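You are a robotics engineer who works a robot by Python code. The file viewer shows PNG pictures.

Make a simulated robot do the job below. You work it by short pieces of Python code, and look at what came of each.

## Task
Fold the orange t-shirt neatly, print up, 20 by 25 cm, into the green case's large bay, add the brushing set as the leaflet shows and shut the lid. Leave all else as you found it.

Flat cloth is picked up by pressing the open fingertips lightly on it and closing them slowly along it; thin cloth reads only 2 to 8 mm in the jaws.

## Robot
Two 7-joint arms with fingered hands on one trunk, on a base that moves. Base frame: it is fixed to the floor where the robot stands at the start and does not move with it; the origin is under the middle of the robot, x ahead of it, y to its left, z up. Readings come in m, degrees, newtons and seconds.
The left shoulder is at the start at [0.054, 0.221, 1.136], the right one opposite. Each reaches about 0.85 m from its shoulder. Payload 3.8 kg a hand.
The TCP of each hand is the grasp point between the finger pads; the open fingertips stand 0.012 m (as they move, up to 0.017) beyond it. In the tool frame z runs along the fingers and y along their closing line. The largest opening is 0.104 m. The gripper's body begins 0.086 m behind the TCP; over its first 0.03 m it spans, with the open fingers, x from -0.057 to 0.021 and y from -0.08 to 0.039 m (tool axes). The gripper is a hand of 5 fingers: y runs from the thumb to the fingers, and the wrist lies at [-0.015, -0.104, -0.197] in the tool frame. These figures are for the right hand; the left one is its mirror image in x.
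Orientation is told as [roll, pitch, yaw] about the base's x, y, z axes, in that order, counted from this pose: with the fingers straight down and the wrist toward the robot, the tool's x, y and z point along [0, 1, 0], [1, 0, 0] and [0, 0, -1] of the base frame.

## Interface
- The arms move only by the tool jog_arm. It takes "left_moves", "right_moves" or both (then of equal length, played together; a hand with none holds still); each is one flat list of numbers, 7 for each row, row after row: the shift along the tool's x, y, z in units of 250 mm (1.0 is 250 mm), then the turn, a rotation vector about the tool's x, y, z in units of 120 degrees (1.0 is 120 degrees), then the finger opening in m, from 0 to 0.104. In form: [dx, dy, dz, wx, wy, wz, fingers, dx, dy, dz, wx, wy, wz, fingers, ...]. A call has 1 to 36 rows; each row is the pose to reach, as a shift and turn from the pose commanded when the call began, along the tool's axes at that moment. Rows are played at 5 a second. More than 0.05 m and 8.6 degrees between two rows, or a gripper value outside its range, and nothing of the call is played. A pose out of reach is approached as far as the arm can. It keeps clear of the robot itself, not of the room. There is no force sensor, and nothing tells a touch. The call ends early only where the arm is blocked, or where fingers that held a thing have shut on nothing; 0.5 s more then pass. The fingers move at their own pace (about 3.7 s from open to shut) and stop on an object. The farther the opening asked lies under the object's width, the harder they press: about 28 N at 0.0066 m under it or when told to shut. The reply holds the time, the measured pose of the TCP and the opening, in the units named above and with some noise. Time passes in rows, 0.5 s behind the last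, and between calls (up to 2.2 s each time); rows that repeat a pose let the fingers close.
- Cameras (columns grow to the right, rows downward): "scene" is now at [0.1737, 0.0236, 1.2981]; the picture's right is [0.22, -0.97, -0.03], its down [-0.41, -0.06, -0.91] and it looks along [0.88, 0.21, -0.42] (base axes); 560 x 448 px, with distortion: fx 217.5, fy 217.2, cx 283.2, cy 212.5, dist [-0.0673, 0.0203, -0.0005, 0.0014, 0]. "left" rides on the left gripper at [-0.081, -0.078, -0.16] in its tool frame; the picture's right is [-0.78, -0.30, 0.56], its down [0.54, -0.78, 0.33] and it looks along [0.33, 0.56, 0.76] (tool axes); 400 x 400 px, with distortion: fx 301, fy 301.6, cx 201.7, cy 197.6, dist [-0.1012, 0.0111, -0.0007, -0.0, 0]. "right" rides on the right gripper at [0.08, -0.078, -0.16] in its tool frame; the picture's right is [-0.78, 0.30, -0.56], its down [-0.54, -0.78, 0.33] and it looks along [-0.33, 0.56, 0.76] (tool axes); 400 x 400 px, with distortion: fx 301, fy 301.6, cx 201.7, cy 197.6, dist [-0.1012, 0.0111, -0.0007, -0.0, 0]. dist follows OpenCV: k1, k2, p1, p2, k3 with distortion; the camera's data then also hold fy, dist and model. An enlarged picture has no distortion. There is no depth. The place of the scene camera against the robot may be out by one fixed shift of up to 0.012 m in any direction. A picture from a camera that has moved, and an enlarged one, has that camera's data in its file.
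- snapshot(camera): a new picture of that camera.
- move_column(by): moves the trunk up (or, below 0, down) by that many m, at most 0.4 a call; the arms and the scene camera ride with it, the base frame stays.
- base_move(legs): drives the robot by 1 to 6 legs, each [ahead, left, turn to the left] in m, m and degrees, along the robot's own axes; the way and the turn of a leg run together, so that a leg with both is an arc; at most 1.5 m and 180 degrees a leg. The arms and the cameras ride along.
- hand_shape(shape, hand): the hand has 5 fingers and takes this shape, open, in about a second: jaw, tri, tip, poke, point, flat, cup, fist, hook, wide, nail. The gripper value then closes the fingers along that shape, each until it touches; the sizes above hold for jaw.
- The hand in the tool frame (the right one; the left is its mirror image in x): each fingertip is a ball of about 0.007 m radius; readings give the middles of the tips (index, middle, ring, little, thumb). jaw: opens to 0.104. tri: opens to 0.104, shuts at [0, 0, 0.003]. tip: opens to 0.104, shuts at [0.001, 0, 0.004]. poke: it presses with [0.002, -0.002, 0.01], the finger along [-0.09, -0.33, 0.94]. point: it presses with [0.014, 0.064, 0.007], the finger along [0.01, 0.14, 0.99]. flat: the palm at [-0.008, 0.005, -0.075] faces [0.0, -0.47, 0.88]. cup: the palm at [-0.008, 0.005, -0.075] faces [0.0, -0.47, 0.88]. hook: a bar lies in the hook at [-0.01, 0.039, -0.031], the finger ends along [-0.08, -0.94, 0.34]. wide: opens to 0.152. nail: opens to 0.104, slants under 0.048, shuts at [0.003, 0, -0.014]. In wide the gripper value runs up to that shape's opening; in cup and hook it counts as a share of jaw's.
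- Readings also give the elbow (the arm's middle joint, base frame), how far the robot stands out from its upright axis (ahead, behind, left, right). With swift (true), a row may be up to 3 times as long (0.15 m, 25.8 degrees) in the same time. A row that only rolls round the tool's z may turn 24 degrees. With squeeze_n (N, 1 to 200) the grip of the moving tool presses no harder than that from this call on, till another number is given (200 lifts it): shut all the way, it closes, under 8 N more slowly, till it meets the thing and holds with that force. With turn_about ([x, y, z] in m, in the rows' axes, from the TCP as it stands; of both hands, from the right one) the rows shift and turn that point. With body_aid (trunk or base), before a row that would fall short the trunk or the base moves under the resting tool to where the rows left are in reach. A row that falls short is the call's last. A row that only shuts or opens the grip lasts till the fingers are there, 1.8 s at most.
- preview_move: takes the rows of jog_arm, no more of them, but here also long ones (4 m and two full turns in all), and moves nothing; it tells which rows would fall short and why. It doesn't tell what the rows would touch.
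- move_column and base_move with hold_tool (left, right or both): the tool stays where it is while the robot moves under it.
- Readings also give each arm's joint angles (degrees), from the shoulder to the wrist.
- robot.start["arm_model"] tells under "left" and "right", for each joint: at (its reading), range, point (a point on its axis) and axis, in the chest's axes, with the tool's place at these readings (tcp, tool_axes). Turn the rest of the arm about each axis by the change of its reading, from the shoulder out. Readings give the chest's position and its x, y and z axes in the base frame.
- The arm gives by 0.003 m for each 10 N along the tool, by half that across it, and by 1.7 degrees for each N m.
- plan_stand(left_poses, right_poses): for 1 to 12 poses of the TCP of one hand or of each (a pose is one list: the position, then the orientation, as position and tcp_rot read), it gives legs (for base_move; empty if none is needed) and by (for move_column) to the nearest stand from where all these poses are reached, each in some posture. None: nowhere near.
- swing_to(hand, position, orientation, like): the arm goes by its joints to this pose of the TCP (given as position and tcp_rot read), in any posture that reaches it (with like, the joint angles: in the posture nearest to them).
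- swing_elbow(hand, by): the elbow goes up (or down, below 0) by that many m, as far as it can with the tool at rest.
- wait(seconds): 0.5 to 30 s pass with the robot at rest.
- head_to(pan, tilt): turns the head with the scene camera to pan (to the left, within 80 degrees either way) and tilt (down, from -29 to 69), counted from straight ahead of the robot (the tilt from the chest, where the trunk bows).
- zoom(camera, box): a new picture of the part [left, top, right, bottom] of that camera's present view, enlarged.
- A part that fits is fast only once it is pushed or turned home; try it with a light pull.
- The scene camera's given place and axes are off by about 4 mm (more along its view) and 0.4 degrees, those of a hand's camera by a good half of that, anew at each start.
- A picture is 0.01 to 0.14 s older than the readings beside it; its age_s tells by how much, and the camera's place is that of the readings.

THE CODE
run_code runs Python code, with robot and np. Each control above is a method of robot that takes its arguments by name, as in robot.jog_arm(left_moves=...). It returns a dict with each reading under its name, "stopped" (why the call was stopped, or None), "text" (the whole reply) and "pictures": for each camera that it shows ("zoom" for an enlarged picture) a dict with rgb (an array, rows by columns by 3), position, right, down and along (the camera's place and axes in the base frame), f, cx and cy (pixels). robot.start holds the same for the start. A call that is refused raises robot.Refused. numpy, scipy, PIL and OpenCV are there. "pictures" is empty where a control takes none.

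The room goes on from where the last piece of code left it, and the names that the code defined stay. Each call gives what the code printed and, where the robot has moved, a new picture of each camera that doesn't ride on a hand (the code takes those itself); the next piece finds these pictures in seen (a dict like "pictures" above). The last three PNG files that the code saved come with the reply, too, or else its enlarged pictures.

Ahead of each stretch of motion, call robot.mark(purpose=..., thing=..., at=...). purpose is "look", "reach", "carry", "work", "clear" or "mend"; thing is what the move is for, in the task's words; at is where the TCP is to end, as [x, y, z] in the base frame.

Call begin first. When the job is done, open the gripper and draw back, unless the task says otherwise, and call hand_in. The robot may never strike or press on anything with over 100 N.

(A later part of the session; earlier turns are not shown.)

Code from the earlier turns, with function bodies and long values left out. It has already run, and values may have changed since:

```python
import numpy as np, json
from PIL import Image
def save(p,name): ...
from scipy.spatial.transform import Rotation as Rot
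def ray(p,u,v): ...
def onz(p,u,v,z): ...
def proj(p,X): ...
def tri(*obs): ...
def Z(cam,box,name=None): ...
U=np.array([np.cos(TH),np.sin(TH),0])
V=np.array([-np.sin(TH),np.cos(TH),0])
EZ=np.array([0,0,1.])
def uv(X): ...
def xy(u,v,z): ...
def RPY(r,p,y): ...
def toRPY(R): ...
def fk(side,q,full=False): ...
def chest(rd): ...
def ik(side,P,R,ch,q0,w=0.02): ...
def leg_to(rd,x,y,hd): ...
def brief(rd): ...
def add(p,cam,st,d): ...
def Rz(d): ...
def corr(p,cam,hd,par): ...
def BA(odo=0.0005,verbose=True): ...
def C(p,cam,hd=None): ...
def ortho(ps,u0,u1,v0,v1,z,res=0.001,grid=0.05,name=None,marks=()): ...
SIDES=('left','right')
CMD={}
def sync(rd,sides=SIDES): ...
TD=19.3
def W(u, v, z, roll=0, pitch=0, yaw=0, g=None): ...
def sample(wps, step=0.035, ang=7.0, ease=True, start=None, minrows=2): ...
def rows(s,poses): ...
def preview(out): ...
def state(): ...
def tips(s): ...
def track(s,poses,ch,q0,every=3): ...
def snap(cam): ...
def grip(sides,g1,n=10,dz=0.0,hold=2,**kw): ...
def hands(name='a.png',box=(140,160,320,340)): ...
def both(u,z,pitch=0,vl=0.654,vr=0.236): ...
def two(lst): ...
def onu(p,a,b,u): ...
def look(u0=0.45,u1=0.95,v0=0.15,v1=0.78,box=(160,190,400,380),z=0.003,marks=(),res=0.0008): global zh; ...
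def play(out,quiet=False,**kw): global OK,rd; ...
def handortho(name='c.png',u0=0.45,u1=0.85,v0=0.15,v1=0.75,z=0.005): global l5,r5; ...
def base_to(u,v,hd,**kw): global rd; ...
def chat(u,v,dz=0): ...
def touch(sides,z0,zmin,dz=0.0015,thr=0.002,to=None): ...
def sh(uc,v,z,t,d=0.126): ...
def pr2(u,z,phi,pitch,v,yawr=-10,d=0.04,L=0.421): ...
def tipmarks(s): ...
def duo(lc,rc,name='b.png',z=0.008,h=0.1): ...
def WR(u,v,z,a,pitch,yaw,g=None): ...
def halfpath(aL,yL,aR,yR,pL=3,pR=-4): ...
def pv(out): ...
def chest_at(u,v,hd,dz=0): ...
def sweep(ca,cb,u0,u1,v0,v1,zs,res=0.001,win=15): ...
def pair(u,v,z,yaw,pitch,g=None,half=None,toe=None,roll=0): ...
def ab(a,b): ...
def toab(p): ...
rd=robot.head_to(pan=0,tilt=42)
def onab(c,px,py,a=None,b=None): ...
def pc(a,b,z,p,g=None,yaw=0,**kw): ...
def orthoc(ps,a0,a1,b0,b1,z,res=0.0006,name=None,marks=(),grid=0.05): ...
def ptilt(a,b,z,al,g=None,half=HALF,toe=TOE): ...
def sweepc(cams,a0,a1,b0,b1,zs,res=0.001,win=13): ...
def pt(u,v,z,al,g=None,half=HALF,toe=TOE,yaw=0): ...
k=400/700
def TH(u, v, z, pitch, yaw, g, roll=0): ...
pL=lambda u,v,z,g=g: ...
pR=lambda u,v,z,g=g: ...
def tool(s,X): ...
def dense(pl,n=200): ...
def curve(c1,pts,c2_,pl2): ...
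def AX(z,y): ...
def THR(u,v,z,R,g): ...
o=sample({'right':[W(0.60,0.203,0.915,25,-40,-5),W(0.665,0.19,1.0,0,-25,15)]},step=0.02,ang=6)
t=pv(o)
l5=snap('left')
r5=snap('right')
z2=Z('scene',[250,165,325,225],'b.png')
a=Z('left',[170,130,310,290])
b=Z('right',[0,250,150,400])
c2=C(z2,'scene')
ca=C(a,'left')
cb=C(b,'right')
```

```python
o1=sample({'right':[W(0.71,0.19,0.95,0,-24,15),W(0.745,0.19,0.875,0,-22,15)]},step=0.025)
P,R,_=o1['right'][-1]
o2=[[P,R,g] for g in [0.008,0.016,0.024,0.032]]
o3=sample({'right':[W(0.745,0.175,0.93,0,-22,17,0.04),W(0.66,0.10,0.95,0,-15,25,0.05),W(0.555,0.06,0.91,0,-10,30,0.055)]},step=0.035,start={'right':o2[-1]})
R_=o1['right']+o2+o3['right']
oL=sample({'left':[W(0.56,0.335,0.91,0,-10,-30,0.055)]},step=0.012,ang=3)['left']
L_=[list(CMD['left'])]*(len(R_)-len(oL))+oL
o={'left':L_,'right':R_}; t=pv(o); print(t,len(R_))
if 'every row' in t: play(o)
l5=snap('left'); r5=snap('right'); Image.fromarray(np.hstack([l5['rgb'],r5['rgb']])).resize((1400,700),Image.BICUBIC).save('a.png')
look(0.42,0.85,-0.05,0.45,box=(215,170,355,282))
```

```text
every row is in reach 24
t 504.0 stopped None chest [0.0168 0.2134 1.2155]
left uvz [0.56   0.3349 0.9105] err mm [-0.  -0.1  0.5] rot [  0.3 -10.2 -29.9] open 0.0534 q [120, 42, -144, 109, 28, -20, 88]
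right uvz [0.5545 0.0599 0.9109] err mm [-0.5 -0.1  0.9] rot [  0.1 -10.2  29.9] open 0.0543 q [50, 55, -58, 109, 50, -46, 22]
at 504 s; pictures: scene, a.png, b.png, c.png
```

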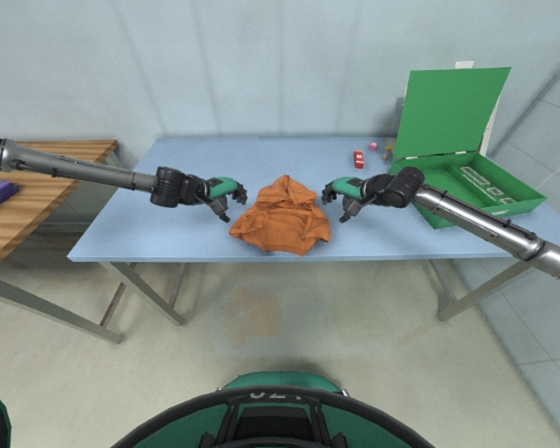

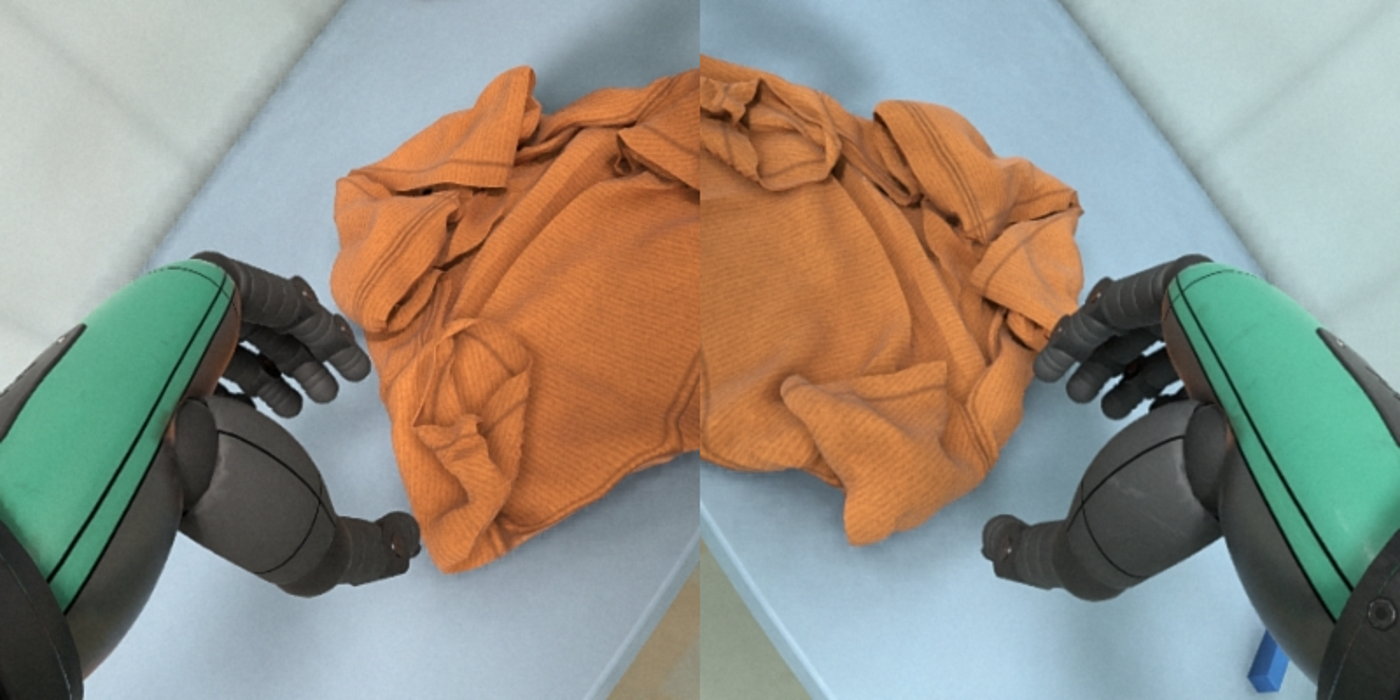

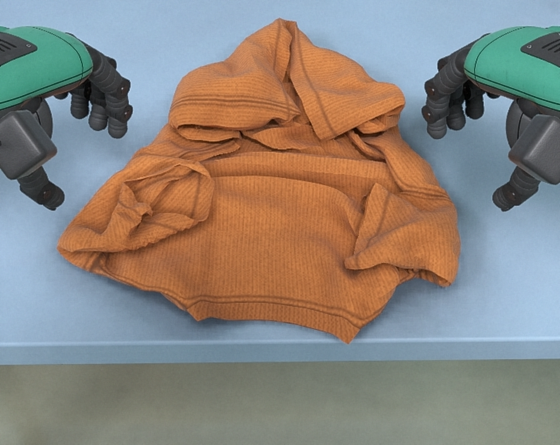

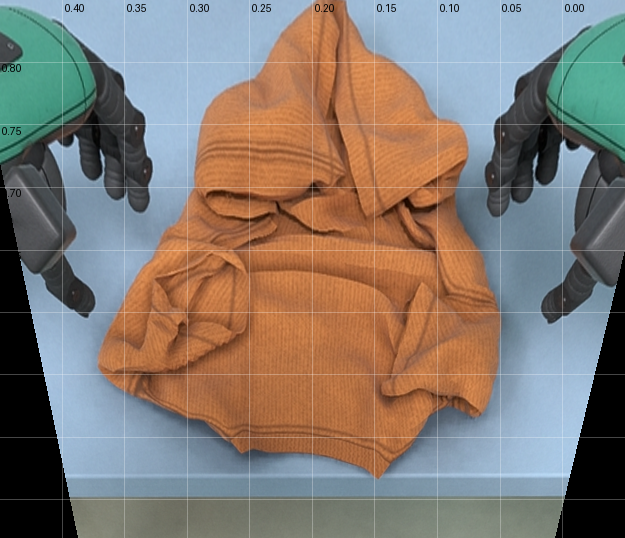

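```python
robot.mark(purpose='mend',thing='orange t-shirt, shoulders (hang it out flat)',at=xy(0.546,0.21,0.815).tolist())
to={'left':W(0.556,0.338,0.83,0,-8,-30,0.052),'right':W(0.537,0.085,0.83,0,-8,30,0.052)}
o=sample({s:[[np.r_[to[s][0][:2],0.865],to[s][1],0.052],[np.r_[to[s][0][:2],0.824],to[s][1],0.052]] for s in SIDES},step=0.018)
t=pv(o); print(t)
if 'every row' in t:
    play(o,quiet=True)
    touch(SIDES,0.818,0.806,dz=0.002,thr=0.002)
    state(); print(uv(rd['left_elbow']))
    a,b=hands('a.png',box=(120,140,340,360))
```

```text
every row is in reach
left cmd 0.8180 lag 2.3 tipz [0.8214 0.8207 0.8128] open 0.0522
right cmd 0.8180 lag 0.6 tipz [0.8196 0.8191 0.8102] open 0.053
left cmd 0.8180 lag 2.2 tipz [0.8213 0.8206 0.8127] open 0.0519
right cmd 0.8160 lag 2.3 tipz [0.8193 0.8188 0.8105] open 0.053
t 507.5 stopped None chest [0.0159 0.2136 1.2161]
left uvz [0.5563 0.3383 0.8202] err mm [0.3 0.3 2.2] rot [  0.2  -7.9 -29.9] open 0.0519 q [93, 46, -125, 100, 27, -23, 73]
right uvz [0.5376 0.0852 0.8183] err mm [0.6 0.2 2.3] rot [-0.2 -7.9 29.9] open 0.053 q [43, 48, -62, 102, 37, -41, 26]
[0.2823 0.6249 1.1918]
at 508 s; pictures: scene, a.png
```

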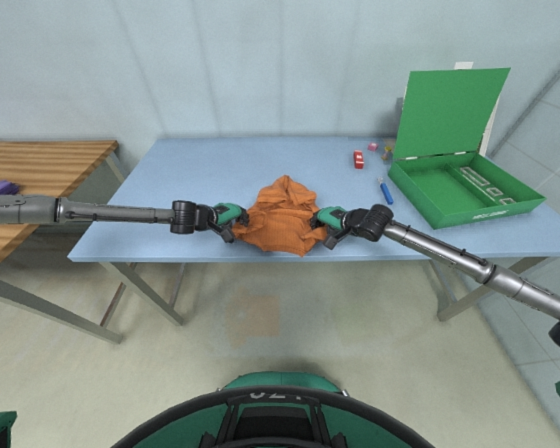

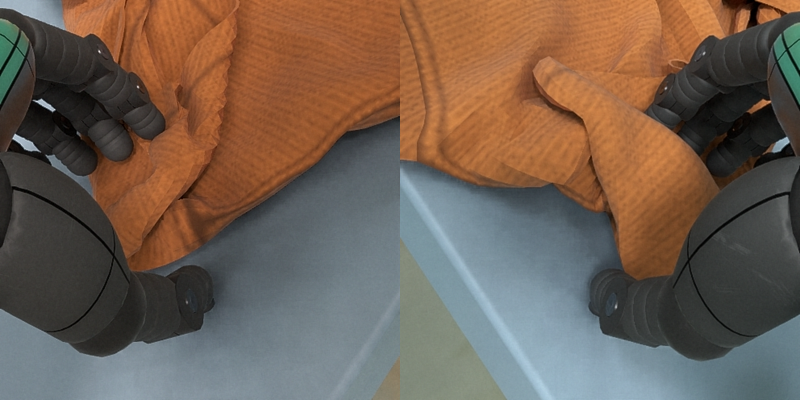

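```python
n=11; out={}
for s in SIDES:
    P,R,g0=CMD[s]
    out[s]=[[P+U*0.004*min(1,(i+1)/(n-2)),R,g0*(1-(i+1)/n)] for i in range(n)]; out[s]+=[out[s][-1]]*2
play(out)
if min(rd['left_opening'],rd['right_opening'])>0.001:
    o=sample(two([(W(0.57,0.338,0.88,0,-14,-30),W(0.56,0.082,0.88,0,-14,30)),(W(0.61,0.338,1.0,0,-28,-27),W(0.61,0.078,1.0,0,-28,27))]),step=0.025,ang=5)
    t=pv(o); print(t)
    if 'every row' in t: play(o)
l5=snap('left'); r5=snap('right'); Image.fromarray(np.hstack([l5['rgb'],r5['rgb']])).save('a.png')
z2=Z('scene',[195,120,375,264],'b.png')
```

```text
t 512.8 stopped None chest [0.0163 0.2135 1.2161]
left uvz [0.5601 0.3386 0.819 ] err mm [0.1 0.6 1. ] rot [  0.2  -8.  -29.9] open 0.0087 q [93, 46, -124, 99, 27, -23, 73]
right uvz [0.5417 0.0855 0.8166] err mm [0.7 0.5 0.6] rot [-0.2 -8.  29.9] open 0.0084 q [43, 48, -62, 101, 38, -41, 26]
every row is in reach
t 516.0 stopped None chest [0.0162 0.2135 1.2169]
left uvz [0.6101 0.3385 1.    ] err mm [0.1 0.5 0. ] rot [  0.2 -27.9 -27.2] open 0.008 q [101, 59, -112, 111, 20, -25, 76]
right uvz [0.6103 0.0784 1.0004] err mm [0.3 0.4 0.4] rot [  0.2 -28.   27. ] open 0.0072 q [50, 53, -52, 109, 40, -37, 30]
at 517 s; pictures: scene, a.png, b.png
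```

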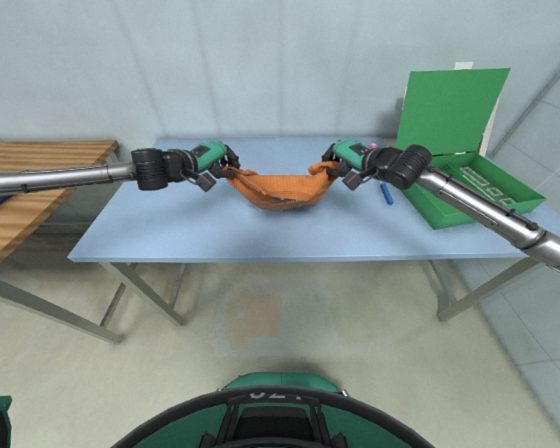

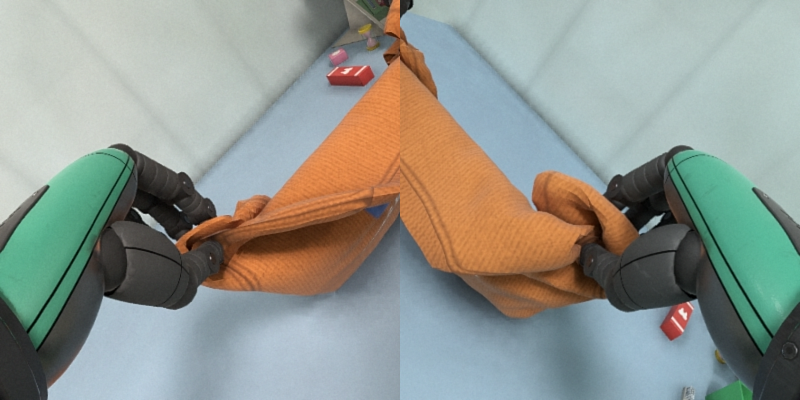

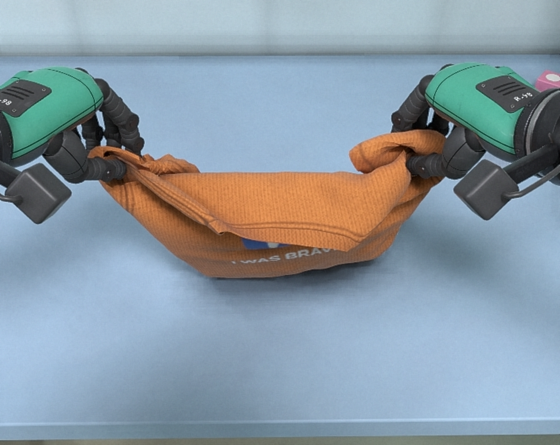

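```python
o=sample(two([(W(0.66,0.338,1.14,0,-48,-22),W(0.66,0.076,1.14,0,-48,22)),(W(0.72,0.338,1.30,0,-70,-18),W(0.72,0.076,1.30,0,-70,18))]),step=0.03,ang=5)
t=pv(o); print(t)
if 'every row' in t: play(o)
l5=snap('left'); r5=snap('right'); Image.fromarray(np.hstack([l5['rgb'],r5['rgb']])).save('a.png')
z2=Z('scene',[170,30,400,214],'b.png')
```

```text
every row is in reach
t 519.8 stopped None chest [0.0167 0.2136 1.2158]
left uvz [0.72   0.3384 1.3004] err mm [0.  0.4 0.4] rot [  0.5 -69.9 -18.2] open 0.0076 q [95, 50, -81, 96, -17, -30, 102]
right uvz [0.7201 0.0763 1.3006] err mm [0.1 0.3 0.6] rot [ -0.3 -69.9  18.1] open 0.0068 q [61, 32, -33, 95, 11, -25, 39]
at 521 s; pictures: scene, a.png, b.png
```

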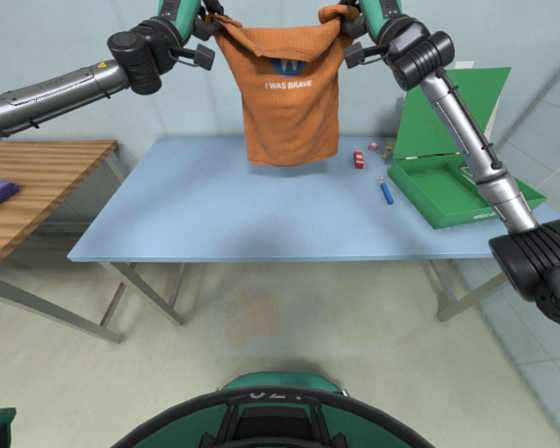

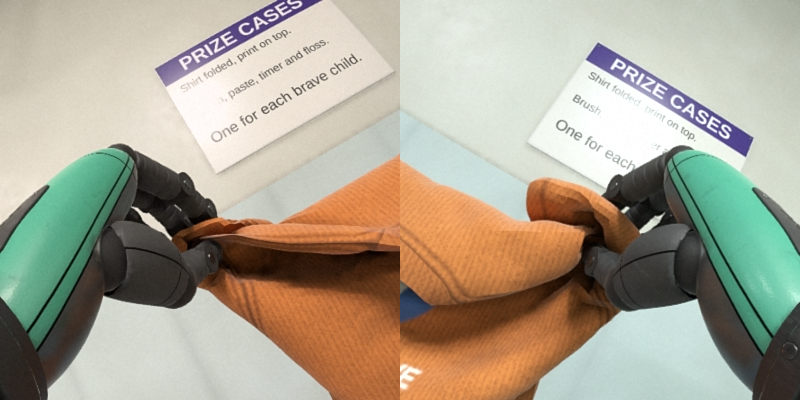

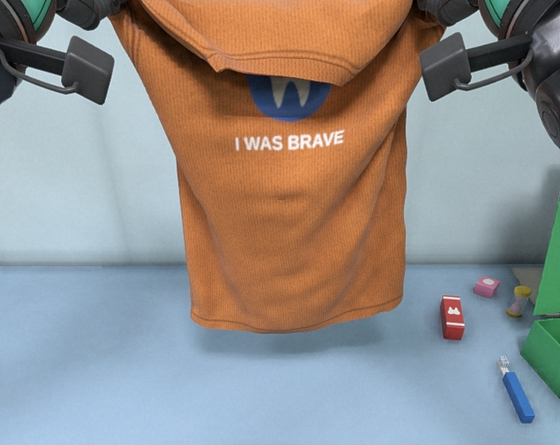

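```python
robot.mark(purpose='mend',thing='orange t-shirt (lay it flat, print down)',at=xy(0.53,0.207,0.83).tolist())
base_to(0.115,0.21,19.3)
state()
def sh(u,z,al,toe,half=0.131,v=0.207,g=None): return (W(u,v+half,z,0,-al,-toe,g),W(u,v-half,z,0,-al,toe,g))
o=sample(two([sh(0.90,1.295,70,18),sh(0.96,1.275,68,18),sh(0.945,1.235,62,18),sh(0.855,1.16,45,20),sh(0.73,1.04,25,24),sh(0.61,0.92,8,28),sh(0.535,0.845,0,30)]),step=0.028,ang=5)
t=pv(o); print(t,len(o['left']))
if 'every row' in t: play(o)
l5=snap('left'); r5=snap('right'); Image.fromarray(np.hstack([l5['rgb'],r5['rgb']])).save('a.png')
look(0.42,1.08,-0.08,0.5,box=(170,140,400,324),res=0.001)
```

```text
base [0.1148 0.2057] 19.0 stopped None
t 523.7 stopped None chest [0.1093 0.2069 1.2158]
left uvz [0.8107 0.3403 1.3005] err mm [0. 0. 0.] rot [  0.5 -69.9 -17.5] open 0.0076 q [95, 50, -81, 97, -17, -30, 102]
right uvz [0.8143 0.0785 1.3003] err mm [0. 0. 0.] rot [ -0.2 -69.9  18.8] open 0.0068 q [61, 32, -33, 95, 11, -25, 39]
every row is in reach 30
t 530.6 stopped None chest [0.1092 0.2069 1.216 ]
left uvz [0.5343 0.338  0.8449] err mm [-0.7 -0.  -0.1] rot [ -0.1  -0.1 -30. ] open 0.0072 q [95, 59, -123, 123, 34, -39, 64]
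right uvz [0.5345 0.076  0.845 ] err mm [-0.5  0.   0. ] rot [-0.1 -0.1 30.2] open 0.0053 q [62, 62, -86, 123, 37, -48, 45]
at 532 s; pictures: scene, a.png, b.png, c.png
```

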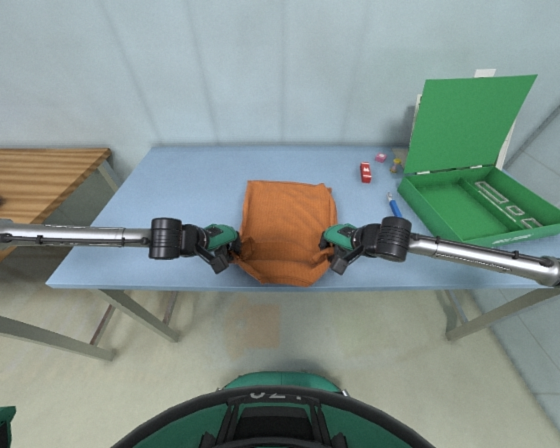

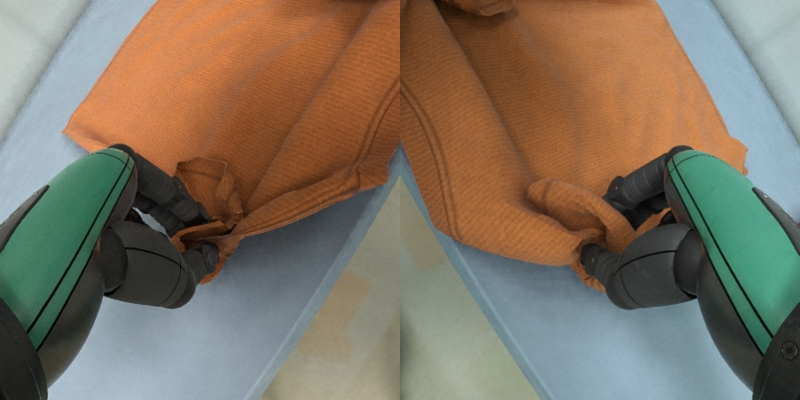

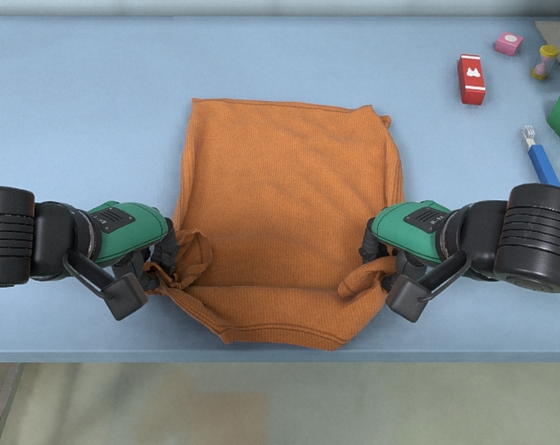

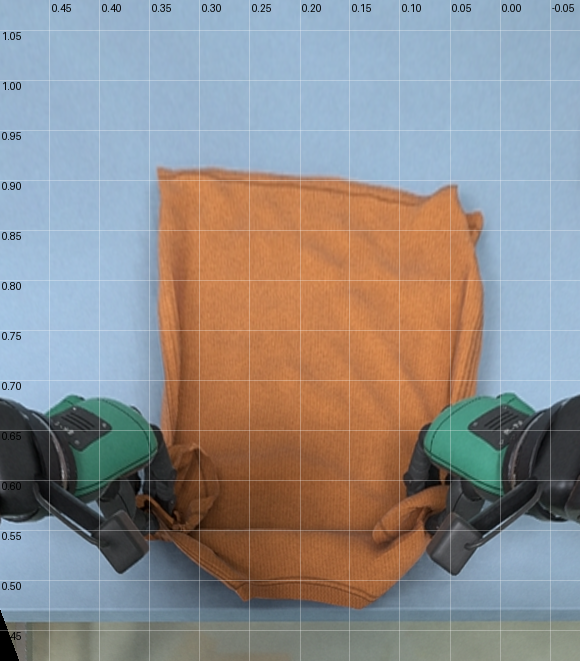

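```python
o1=sample(two([sh(0.528,0.826,8,32,half=0.134)]),step=0.008,ang=4)
o2={s:[[o1[s][-1][0]+EZ*0.0012*(i+1),o1[s][-1][1],g] for i,g in enumerate([0.012,0.02,0.028,0.034,0.038])] for s in SIDES}
o3=sample(two([sh(0.522,0.86,10,32,half=0.14,g=0.04),sh(0.56,0.93,12,40,half=0.15,g=0.04)]),step=0.02,ang=5,start={s:o2[s][-1] for s in SIDES})
o={s:o1[s]+o2[s]+o3[s] for s in SIDES}
t=pv(o); print(t,len(o['left']))
if 'every row' in t: play(o)
l5=snap('left'); r5=snap('right'); Image.fromarray(np.hstack([l5['rgb'],r5['rgb']])).resize((1400,700),Image.BICUBIC).save('a.png')
look(0.42,1.0,-0.05,0.45,box=(200,170,370,306),res=0.0008)
```

```text
every row is in reach 18
t 535.6 stopped None chest [0.1094 0.207  1.2156]
left uvz [0.56   0.3569 0.9302] err mm [ 0.  -0.1  0.2] rot [ -0.2 -12.1 -40.1] open 0.0397 q [107, 72, -124, 127, 50, -24, 38]
right uvz [0.5602 0.0577 0.9303] err mm [0.2 0.7 0.3] rot [  0.2 -12.1  40.1] open 0.0391 q [68, 74, -82, 127, 55, -33, 24]
at 536 s; pictures: scene, a.png, b.png, c.png
```

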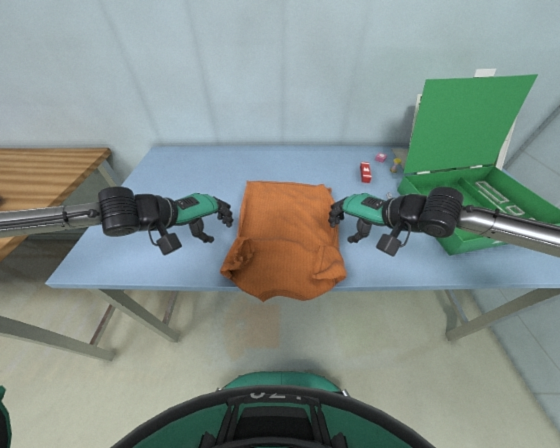

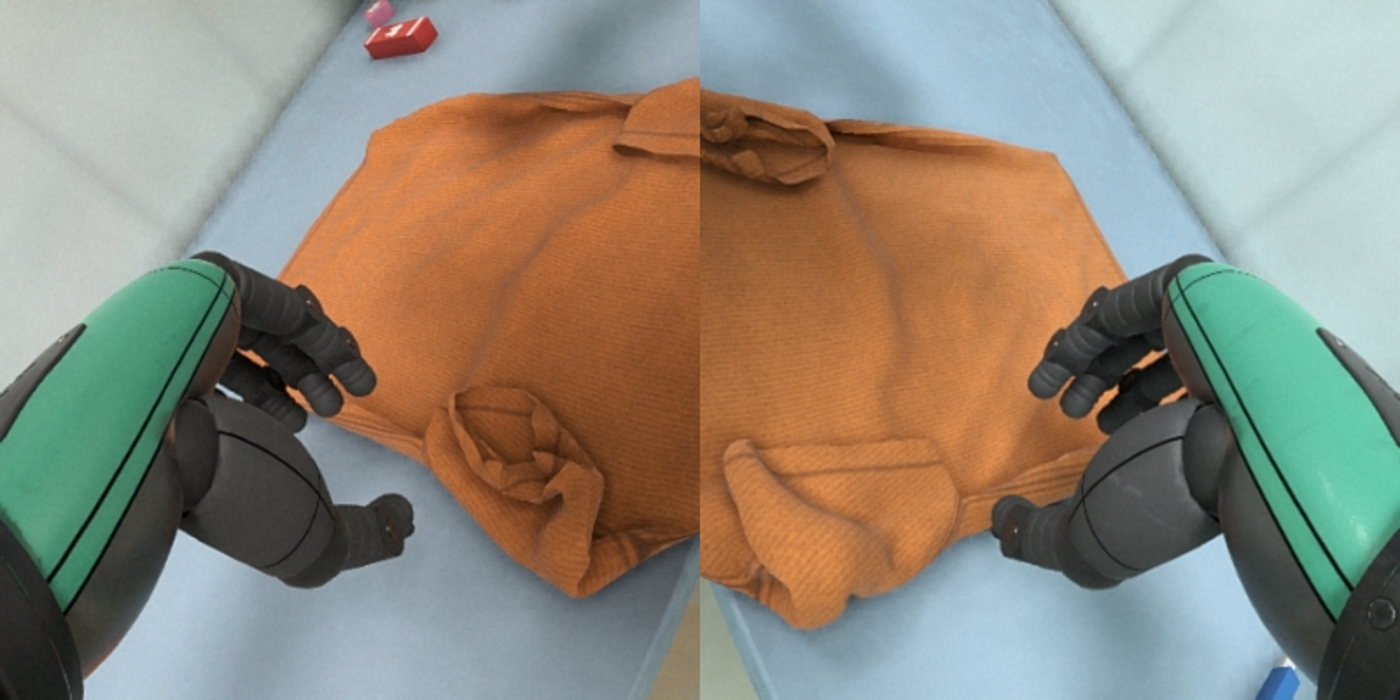

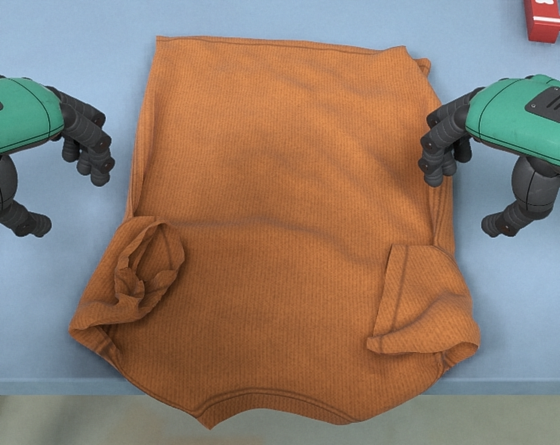

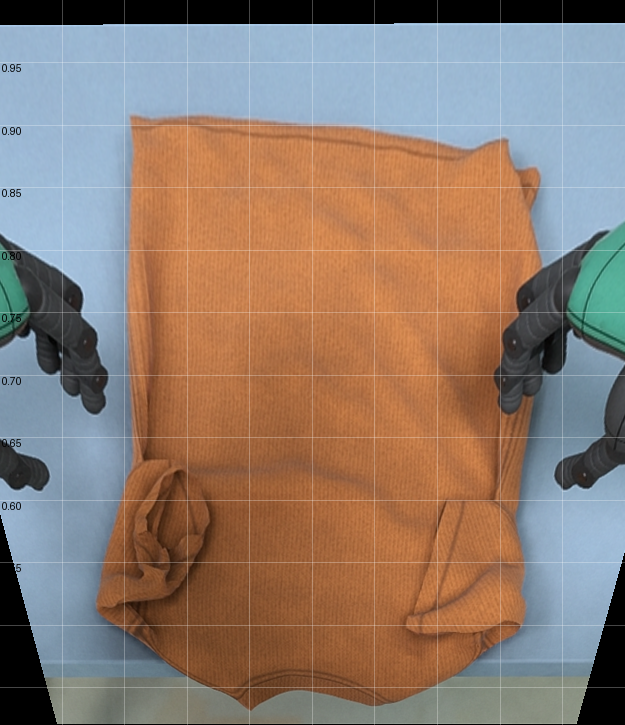

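```python
robot.mark(purpose='work',thing='orange t-shirt, right side fold',at=xy(0.70,0.045,0.82).tolist())
base_to(0.19,0.19,19.3)
o=sample(two([(W(0.60,0.22,0.93,0,-8,-55,0.05),W(0.74,0.03,0.93,0,-12,50,0.045)),(W(0.56,0.06,0.895,0,0,-70,0.055),W(0.85,0.045,0.885,0,-10,60,0.045))]),step=0.04,ang=6)
t=pv(o); print(t,len(o['left']))
if 'every row' in t: play(o)
l5=snap('left'); r5=snap('right'); Image.fromarray(np.hstack([l5['rgb'],r5['rgb']])).resize((1400,700),Image.BICUBIC).save('a.png')
duo((0.55,0.07),(0.84,0.06),z=0.008)
look(0.42,1.0,-0.05,0.45,box=(180,180,380,340),res=0.0008); duo((0.55,0.07),(0.84,0.06),z=0.008)
```

```text
base [0.1921 0.193 ] 19.4 stopped None
every row is in reach 10
t 539.8 stopped None chest [0.1843 0.1913 1.2162]
left uvz [0.5586 0.0594 0.896 ] err mm [-1.4 -0.6  1. ] rot [ -0.1   0.  -70.2] open 0.0534 q [100, 15, -116, 107, 65, -32, 37]
right uvz [0.8488 0.0453 0.8861] err mm [-1.2  0.3  1.1] rot [ -0.2 -10.   60.2] open 0.0443 q [72, 30, -72, 48, 111, -51, -60]
at 540 s; pictures: scene, a.png, c.png, b.png
```

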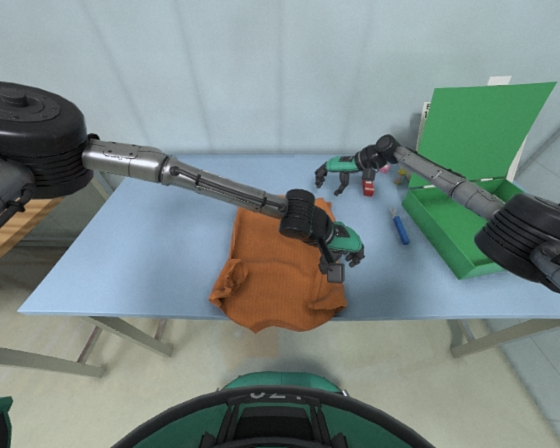

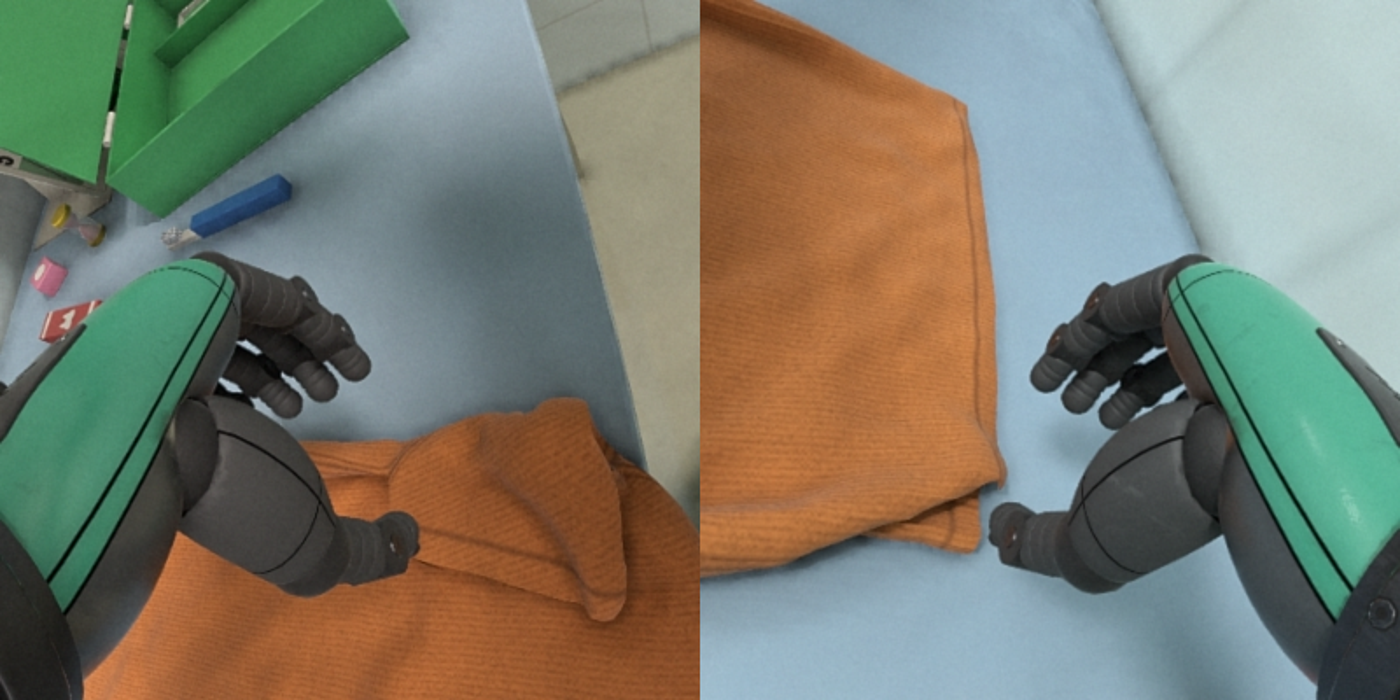

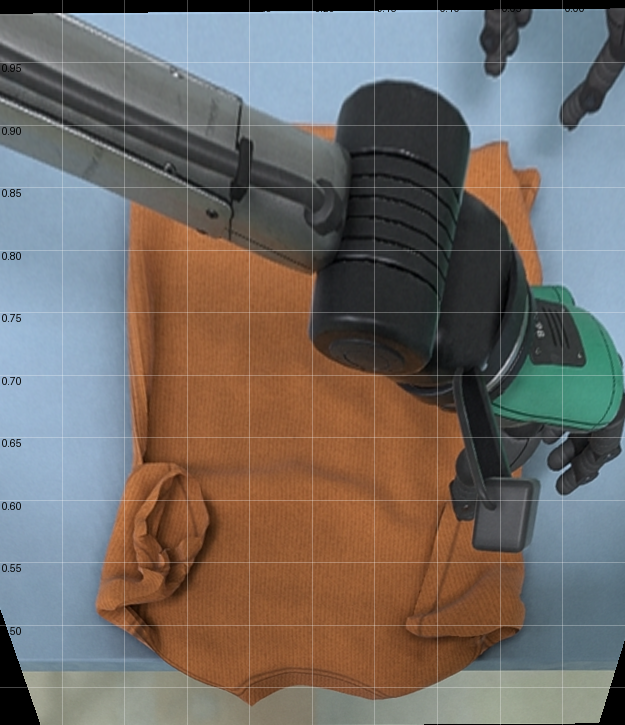

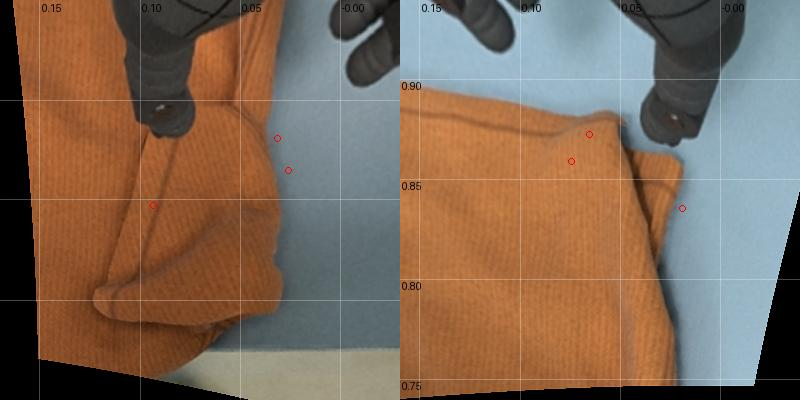

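```python
g=0.045
o=sample(two([(W(0.53,0.125,0.885,0,-25,-75,0.04),TH(0.849,0.029,0.835,-24,60,g)),(W(0.52,0.135,0.875,0,-35,-75,0.04),TH(0.849,0.029,0.8145,-24,60,g))]),step=0.014,ang=5)
t=pv(o); print(t)
if 'every row' in t:
    play(o,quiet=True)
    z0=CMD['right'][0][2]
    touch(['right'],z0-0.002,z0-0.009,dz=0.0015,thr=0.0017)
    P,R,_=CMD['right']
    o=sample({'right':[[P+U*0.022-V*0.045,R,g]]},step=0.008); print(pv(o))
    play(o)
l5=snap('left'); r5=snap('right'); Image.fromarray(np.hstack([l5['rgb'],r5['rgb']])).resize((1400,700),Image.BICUBIC).save('a.png')
look(0.42,1.0,-0.08,0.45,box=(180,180,380,340),res=0.0008); duo((0.53,0.10),(0.86,0.03),z=0.008); print(tips('right'))
```

```text
every row is in reach
right cmd 0.8275 lag 1.6 tipz [0.8376 0.8373 0.8142] open 0.0445
right cmd 0.8260 lag 2.2 tipz [0.8366 0.8364 0.8133] open 0.0448
right hand would fall short: row 3, 4, 5, 6, 7, 8, 9 (row 3: the arm is stretched; short by 0.004 m and 0.0 degrees; the last pose is in reach with the trunk moved by -0.15 m; with body_aid the robot looks for a place from which the rows are in reach)
EXTRA {'right hand out of reach, approached as far as the arm can': 'row 3 (row 3: the arm is stretched; short by 0.004 m and 0.0 degrees)'}
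STOPPED None
t 545.4 stopped None chest [0.1844 0.1918 1.2146]
left uvz [0.5181 0.1348 0.8761] err mm [-1.9 -0.2  1.1] rot [  0.  -35.2 -75.1] open 0.0412 q [58, 52, -96, 121, 14, -2, 38]
right uvz [0.8651 0.0429 0.8275] err mm [0. 0. 0.] rot [ -0.  -23.7  60.1] open 0.0452 q [68, 12, -53, 9, 123, -59, -98]
[[0.875  0.0707 0.8359]
 [0.8887 0.062  0.8357]
 [0.9025 0.0529 0.8381]
 [0.9145 0.0425 0.8515]
 [0.8508 0.0212 0.8125]]
at 545 s; pictures: scene, a.png, c.png, b.png
```

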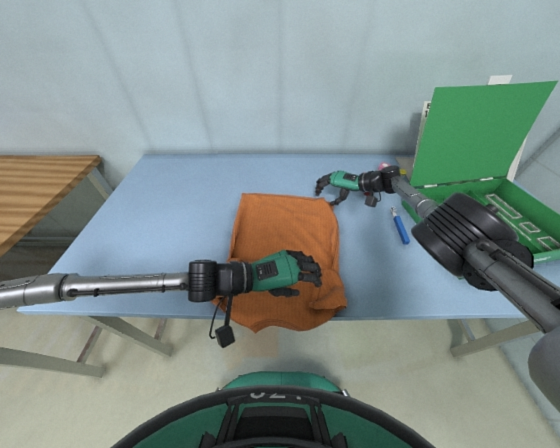

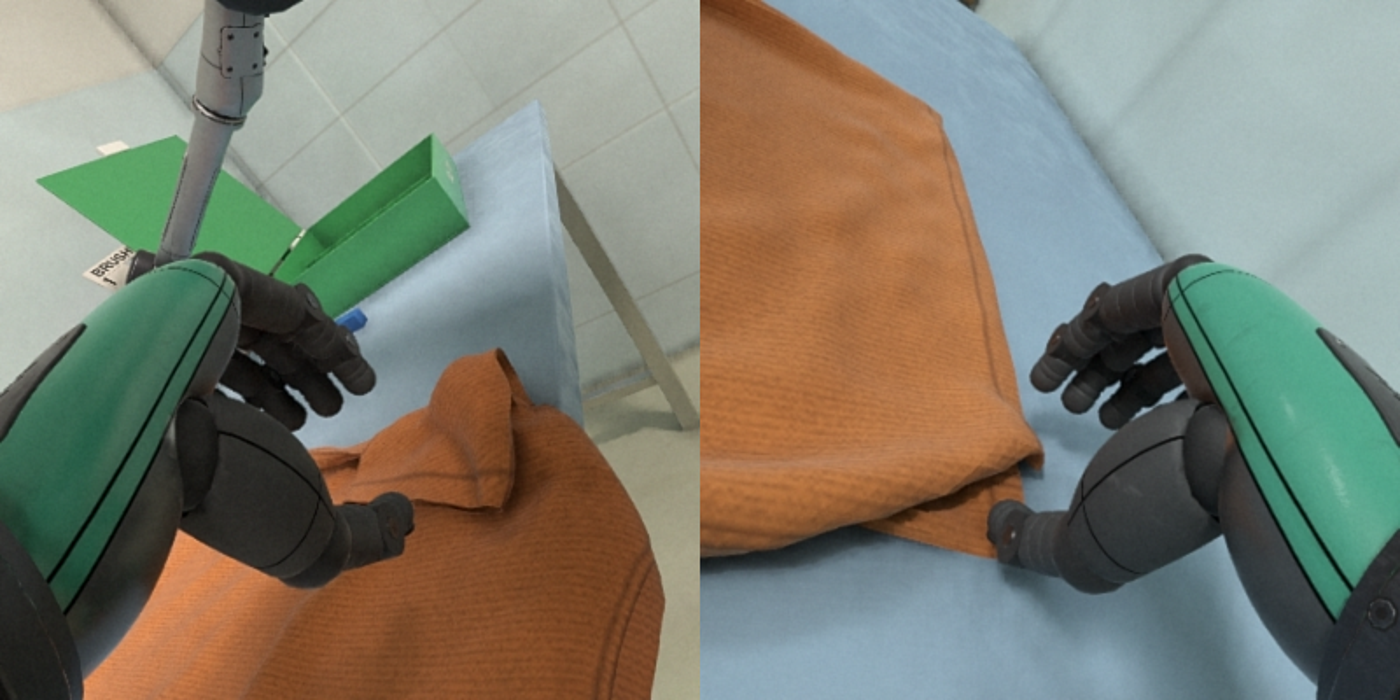

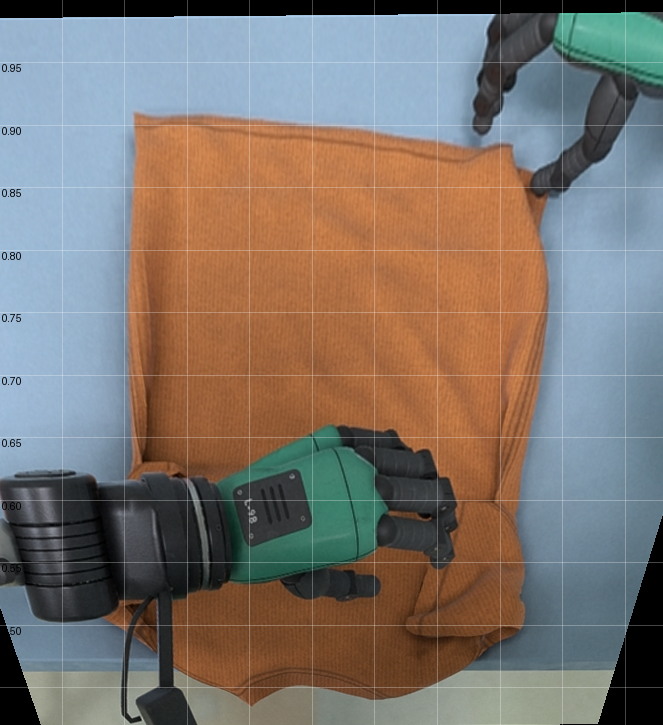

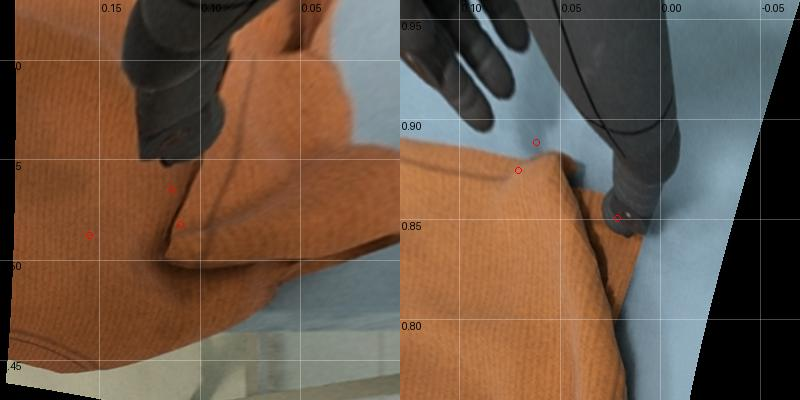

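```python
def RA(al,pitch,yaw): return Rz(TD)@Rot.from_rotvec([0,-np.radians(al),0]).as_matrix()@RPY(0,pitch,yaw)
zt=0.8105
o=sample({'right':[THR(0.858,0.006,zt,RA(14,-18,68),g),THR(0.870,-0.020,zt,RA(22,-12,74),g)]},step=0.007,ang=4)
t=pv(o); print(t)
if 'every row' in t: play(o)
l5=snap('left'); r5=snap('right'); Image.fromarray(np.hstack([l5['rgb'],r5['rgb']])).resize((1400,700),Image.BICUBIC).save('a.png')
look(0.42,1.0,-0.08,0.45,box=(180,180,380,340),res=0.0008); duo((0.53,0.10),(0.84,0.03),z=0.008); print(tips('right'))
```

```text
every row is in reach
t 547.9 stopped None chest [0.1834 0.192  1.2162]
left uvz [0.518  0.1348 0.8763] err mm [-2.  -0.2  1.3] rot [  0.  -35.2 -75.2] open 0.0412 q [58, 52, -96, 121, 14, -1, 38]
right uvz [0.8743 0.008  0.8244] err mm [ 0.2 -0.1  2.5] rot [-22.2 -17.1  79.3] open 0.0454 q [64, 20, -56, 22, 121, -55, -115]
[[ 0.8766  0.0384  0.8278]
 [ 0.8908  0.0331  0.8335]
 [ 0.9044  0.0281  0.8418]
 [ 0.913   0.0235  0.8601]
 [ 0.8712 -0.0198  0.8128]]
at 548 s; pictures: scene, a.png, c.png, b.png
```

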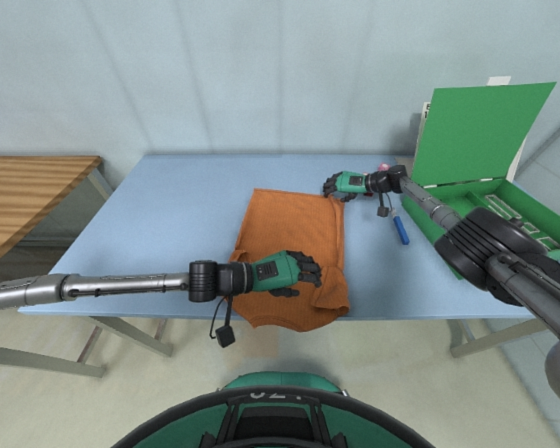

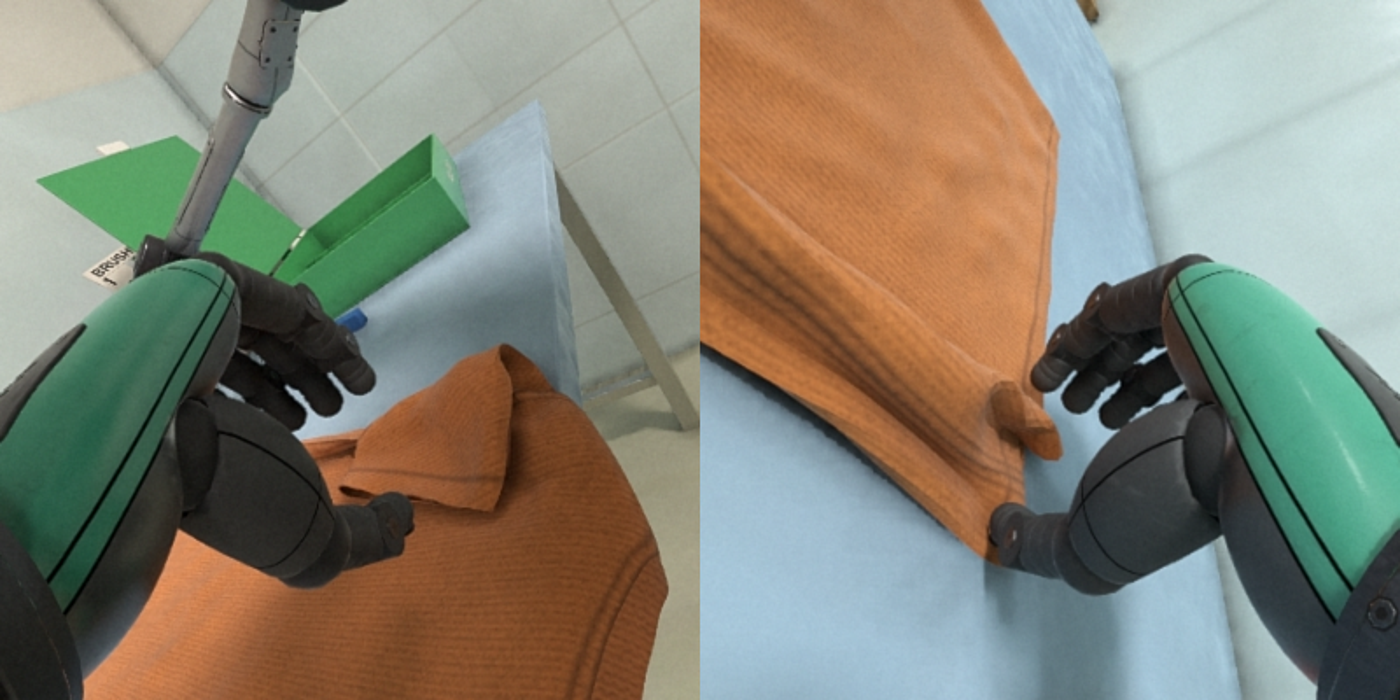

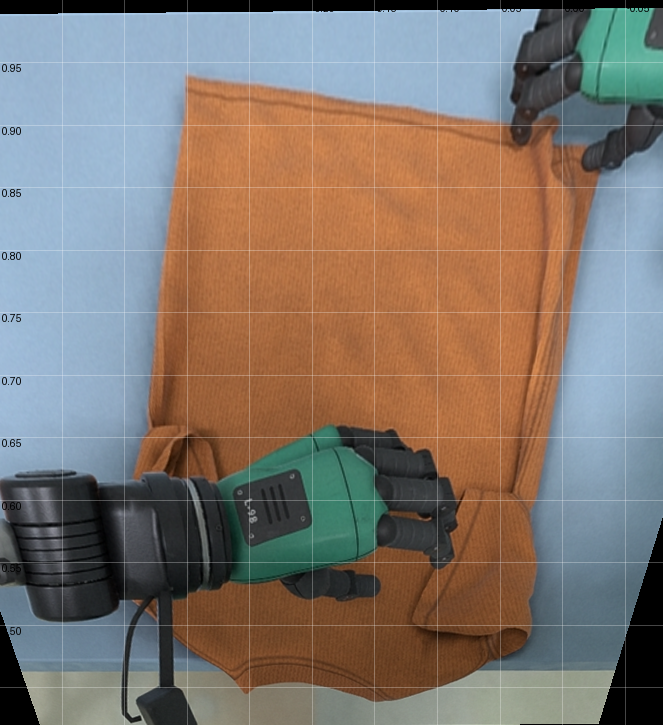

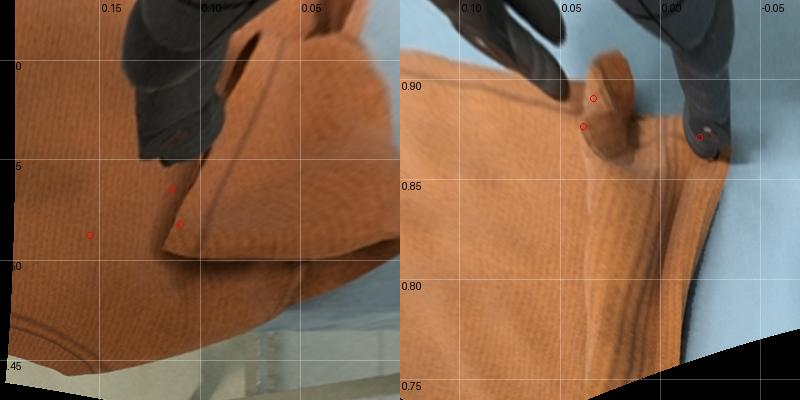

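```python
a=Z('left',[180,170,330,320]); zs=Z('scene',[300,260,360,330],'b.png')
Image.fromarray(a['rgb']).resize((700,700),Image.BICUBIC).save('a.png')
print(zs['rgb'].shape)
```

```text
(445, 560, 3)
at 548 s; pictures: b.png, a.png
```

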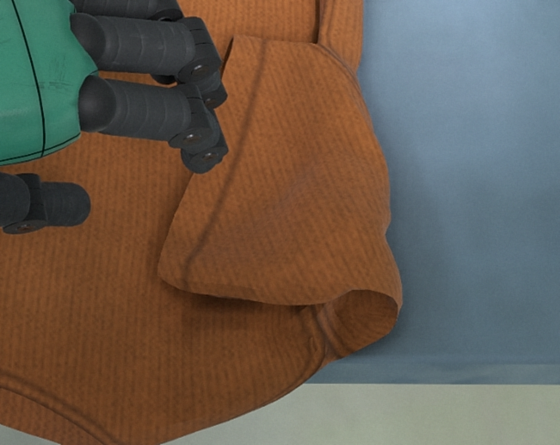

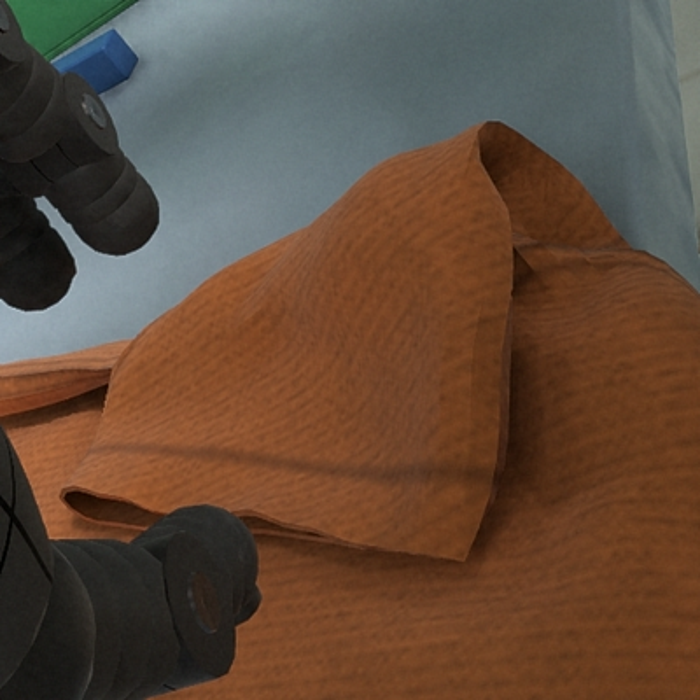

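```python
cs=C(zs,'scene'); ca=C(a,'left')
print('corner',uv(tri((cs,160,277),(ca,467*k,560*k))[0]), 'far corner',uv(tri((cs,232,38),(ca,61*k,492*k))[0]))
pl=np.array([(467,560),(490,500),(503,420),(512,320),(510,230),(495,180),(478,140),(490,122)])*k
for x in curve(cs,[(185,291),(230,297),(280,304),(320,303),(350,292),(385,290)],ca,pl): print(x)
print('shoulder pt',uv(tri((cs,338,358),(ca,630*k,250*k))[0]))
```

```text
corner [0.5017 0.1207 0.8122] far corner [0.6008 0.0816 0.8196]
(array([0.4886, 0.1133, 0.8285]), 0.0, 60)
(array([0.4847, 0.0975, 0.8335]), 0.0, 105)
(array([0.4725, 0.0853, 0.8615]), 0.0001, 199)
(array([0.4775, 0.0693, 0.8524]), 0.0014, 199)
(array([0.4834, 0.0559, 0.845 ]), 0.0008, 199)
(array([0.4884, 0.0407, 0.8364]), 0.0018, 199)
shoulder pt [0.4746 0.0551 0.808 ]
at 548 s; pictures: none, as the robot has not moved
```

```python
Rr=RA(22,2,78); gl=0.036
pl_=lambda u,v,z: TH(u,v,z,-33,-48,gl)
o1=sample(two([(pl_(0.468,0.125,0.845),THR(0.866,-0.02,0.823,RA(22,-6,76),0.044)),(pl_(0.470,0.116,0.8175),THR(0.848,-0.016,0.8145,Rr,0.044))]),step=0.01,ang=5)
o2=sample({'left':[pl_(0.497,0.095,0.8175)]},step=0.008,start={'left':o1['left'][-1]},ease=False)
o={'left':o1['left']+o2['left'],'right':o1['right']+[o1['right'][-1]]*len(o2['left'])}
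t=pv(o); print(t,len(o['left']))
if 'every row' in t: play(o)
a,b=hands('/tmp/h.jpg',box=(140,160,340,360)); Image.fromarray(np.hstack([a['rgb'],b['rgb']])).resize((1400,700),Image.BICUBIC).save('a.png')
print(tips('right'),tips('left'))
```

```text
every row is in reach 16
t 552.2 stopped None chest [0.1847 0.1912 1.2152]
left uvz [0.509  0.0796 0.8348] err mm [-1.5 -0.3  0.8] rot [  0.2 -33.  -48.1] open 0.037 q [11, 31, -66, 120, -23, -32, 44]
right uvz [0.8528 0.0124 0.8184] err mm [-0.3 -1.  -0.1] rot [-21.9  -2.8  77.9] open 0.0445 q [64, 31, -69, 50, 104, -44, -87]
[[ 0.8548  0.0419  0.8136]
 [ 0.8703  0.0385  0.8203]
 [ 0.8843  0.0363  0.8308]
 [ 0.8931  0.0356  0.8461]
 [ 0.8476 -0.017   0.8142]] [[0.5202 0.0573 0.8453]
 [0.5329 0.0702 0.8446]
 [0.5439 0.0819 0.8493]
 [0.5526 0.0961 0.8603]
 [0.4951 0.0944 0.8181]]
at 552 s; pictures: scene, a.png
```

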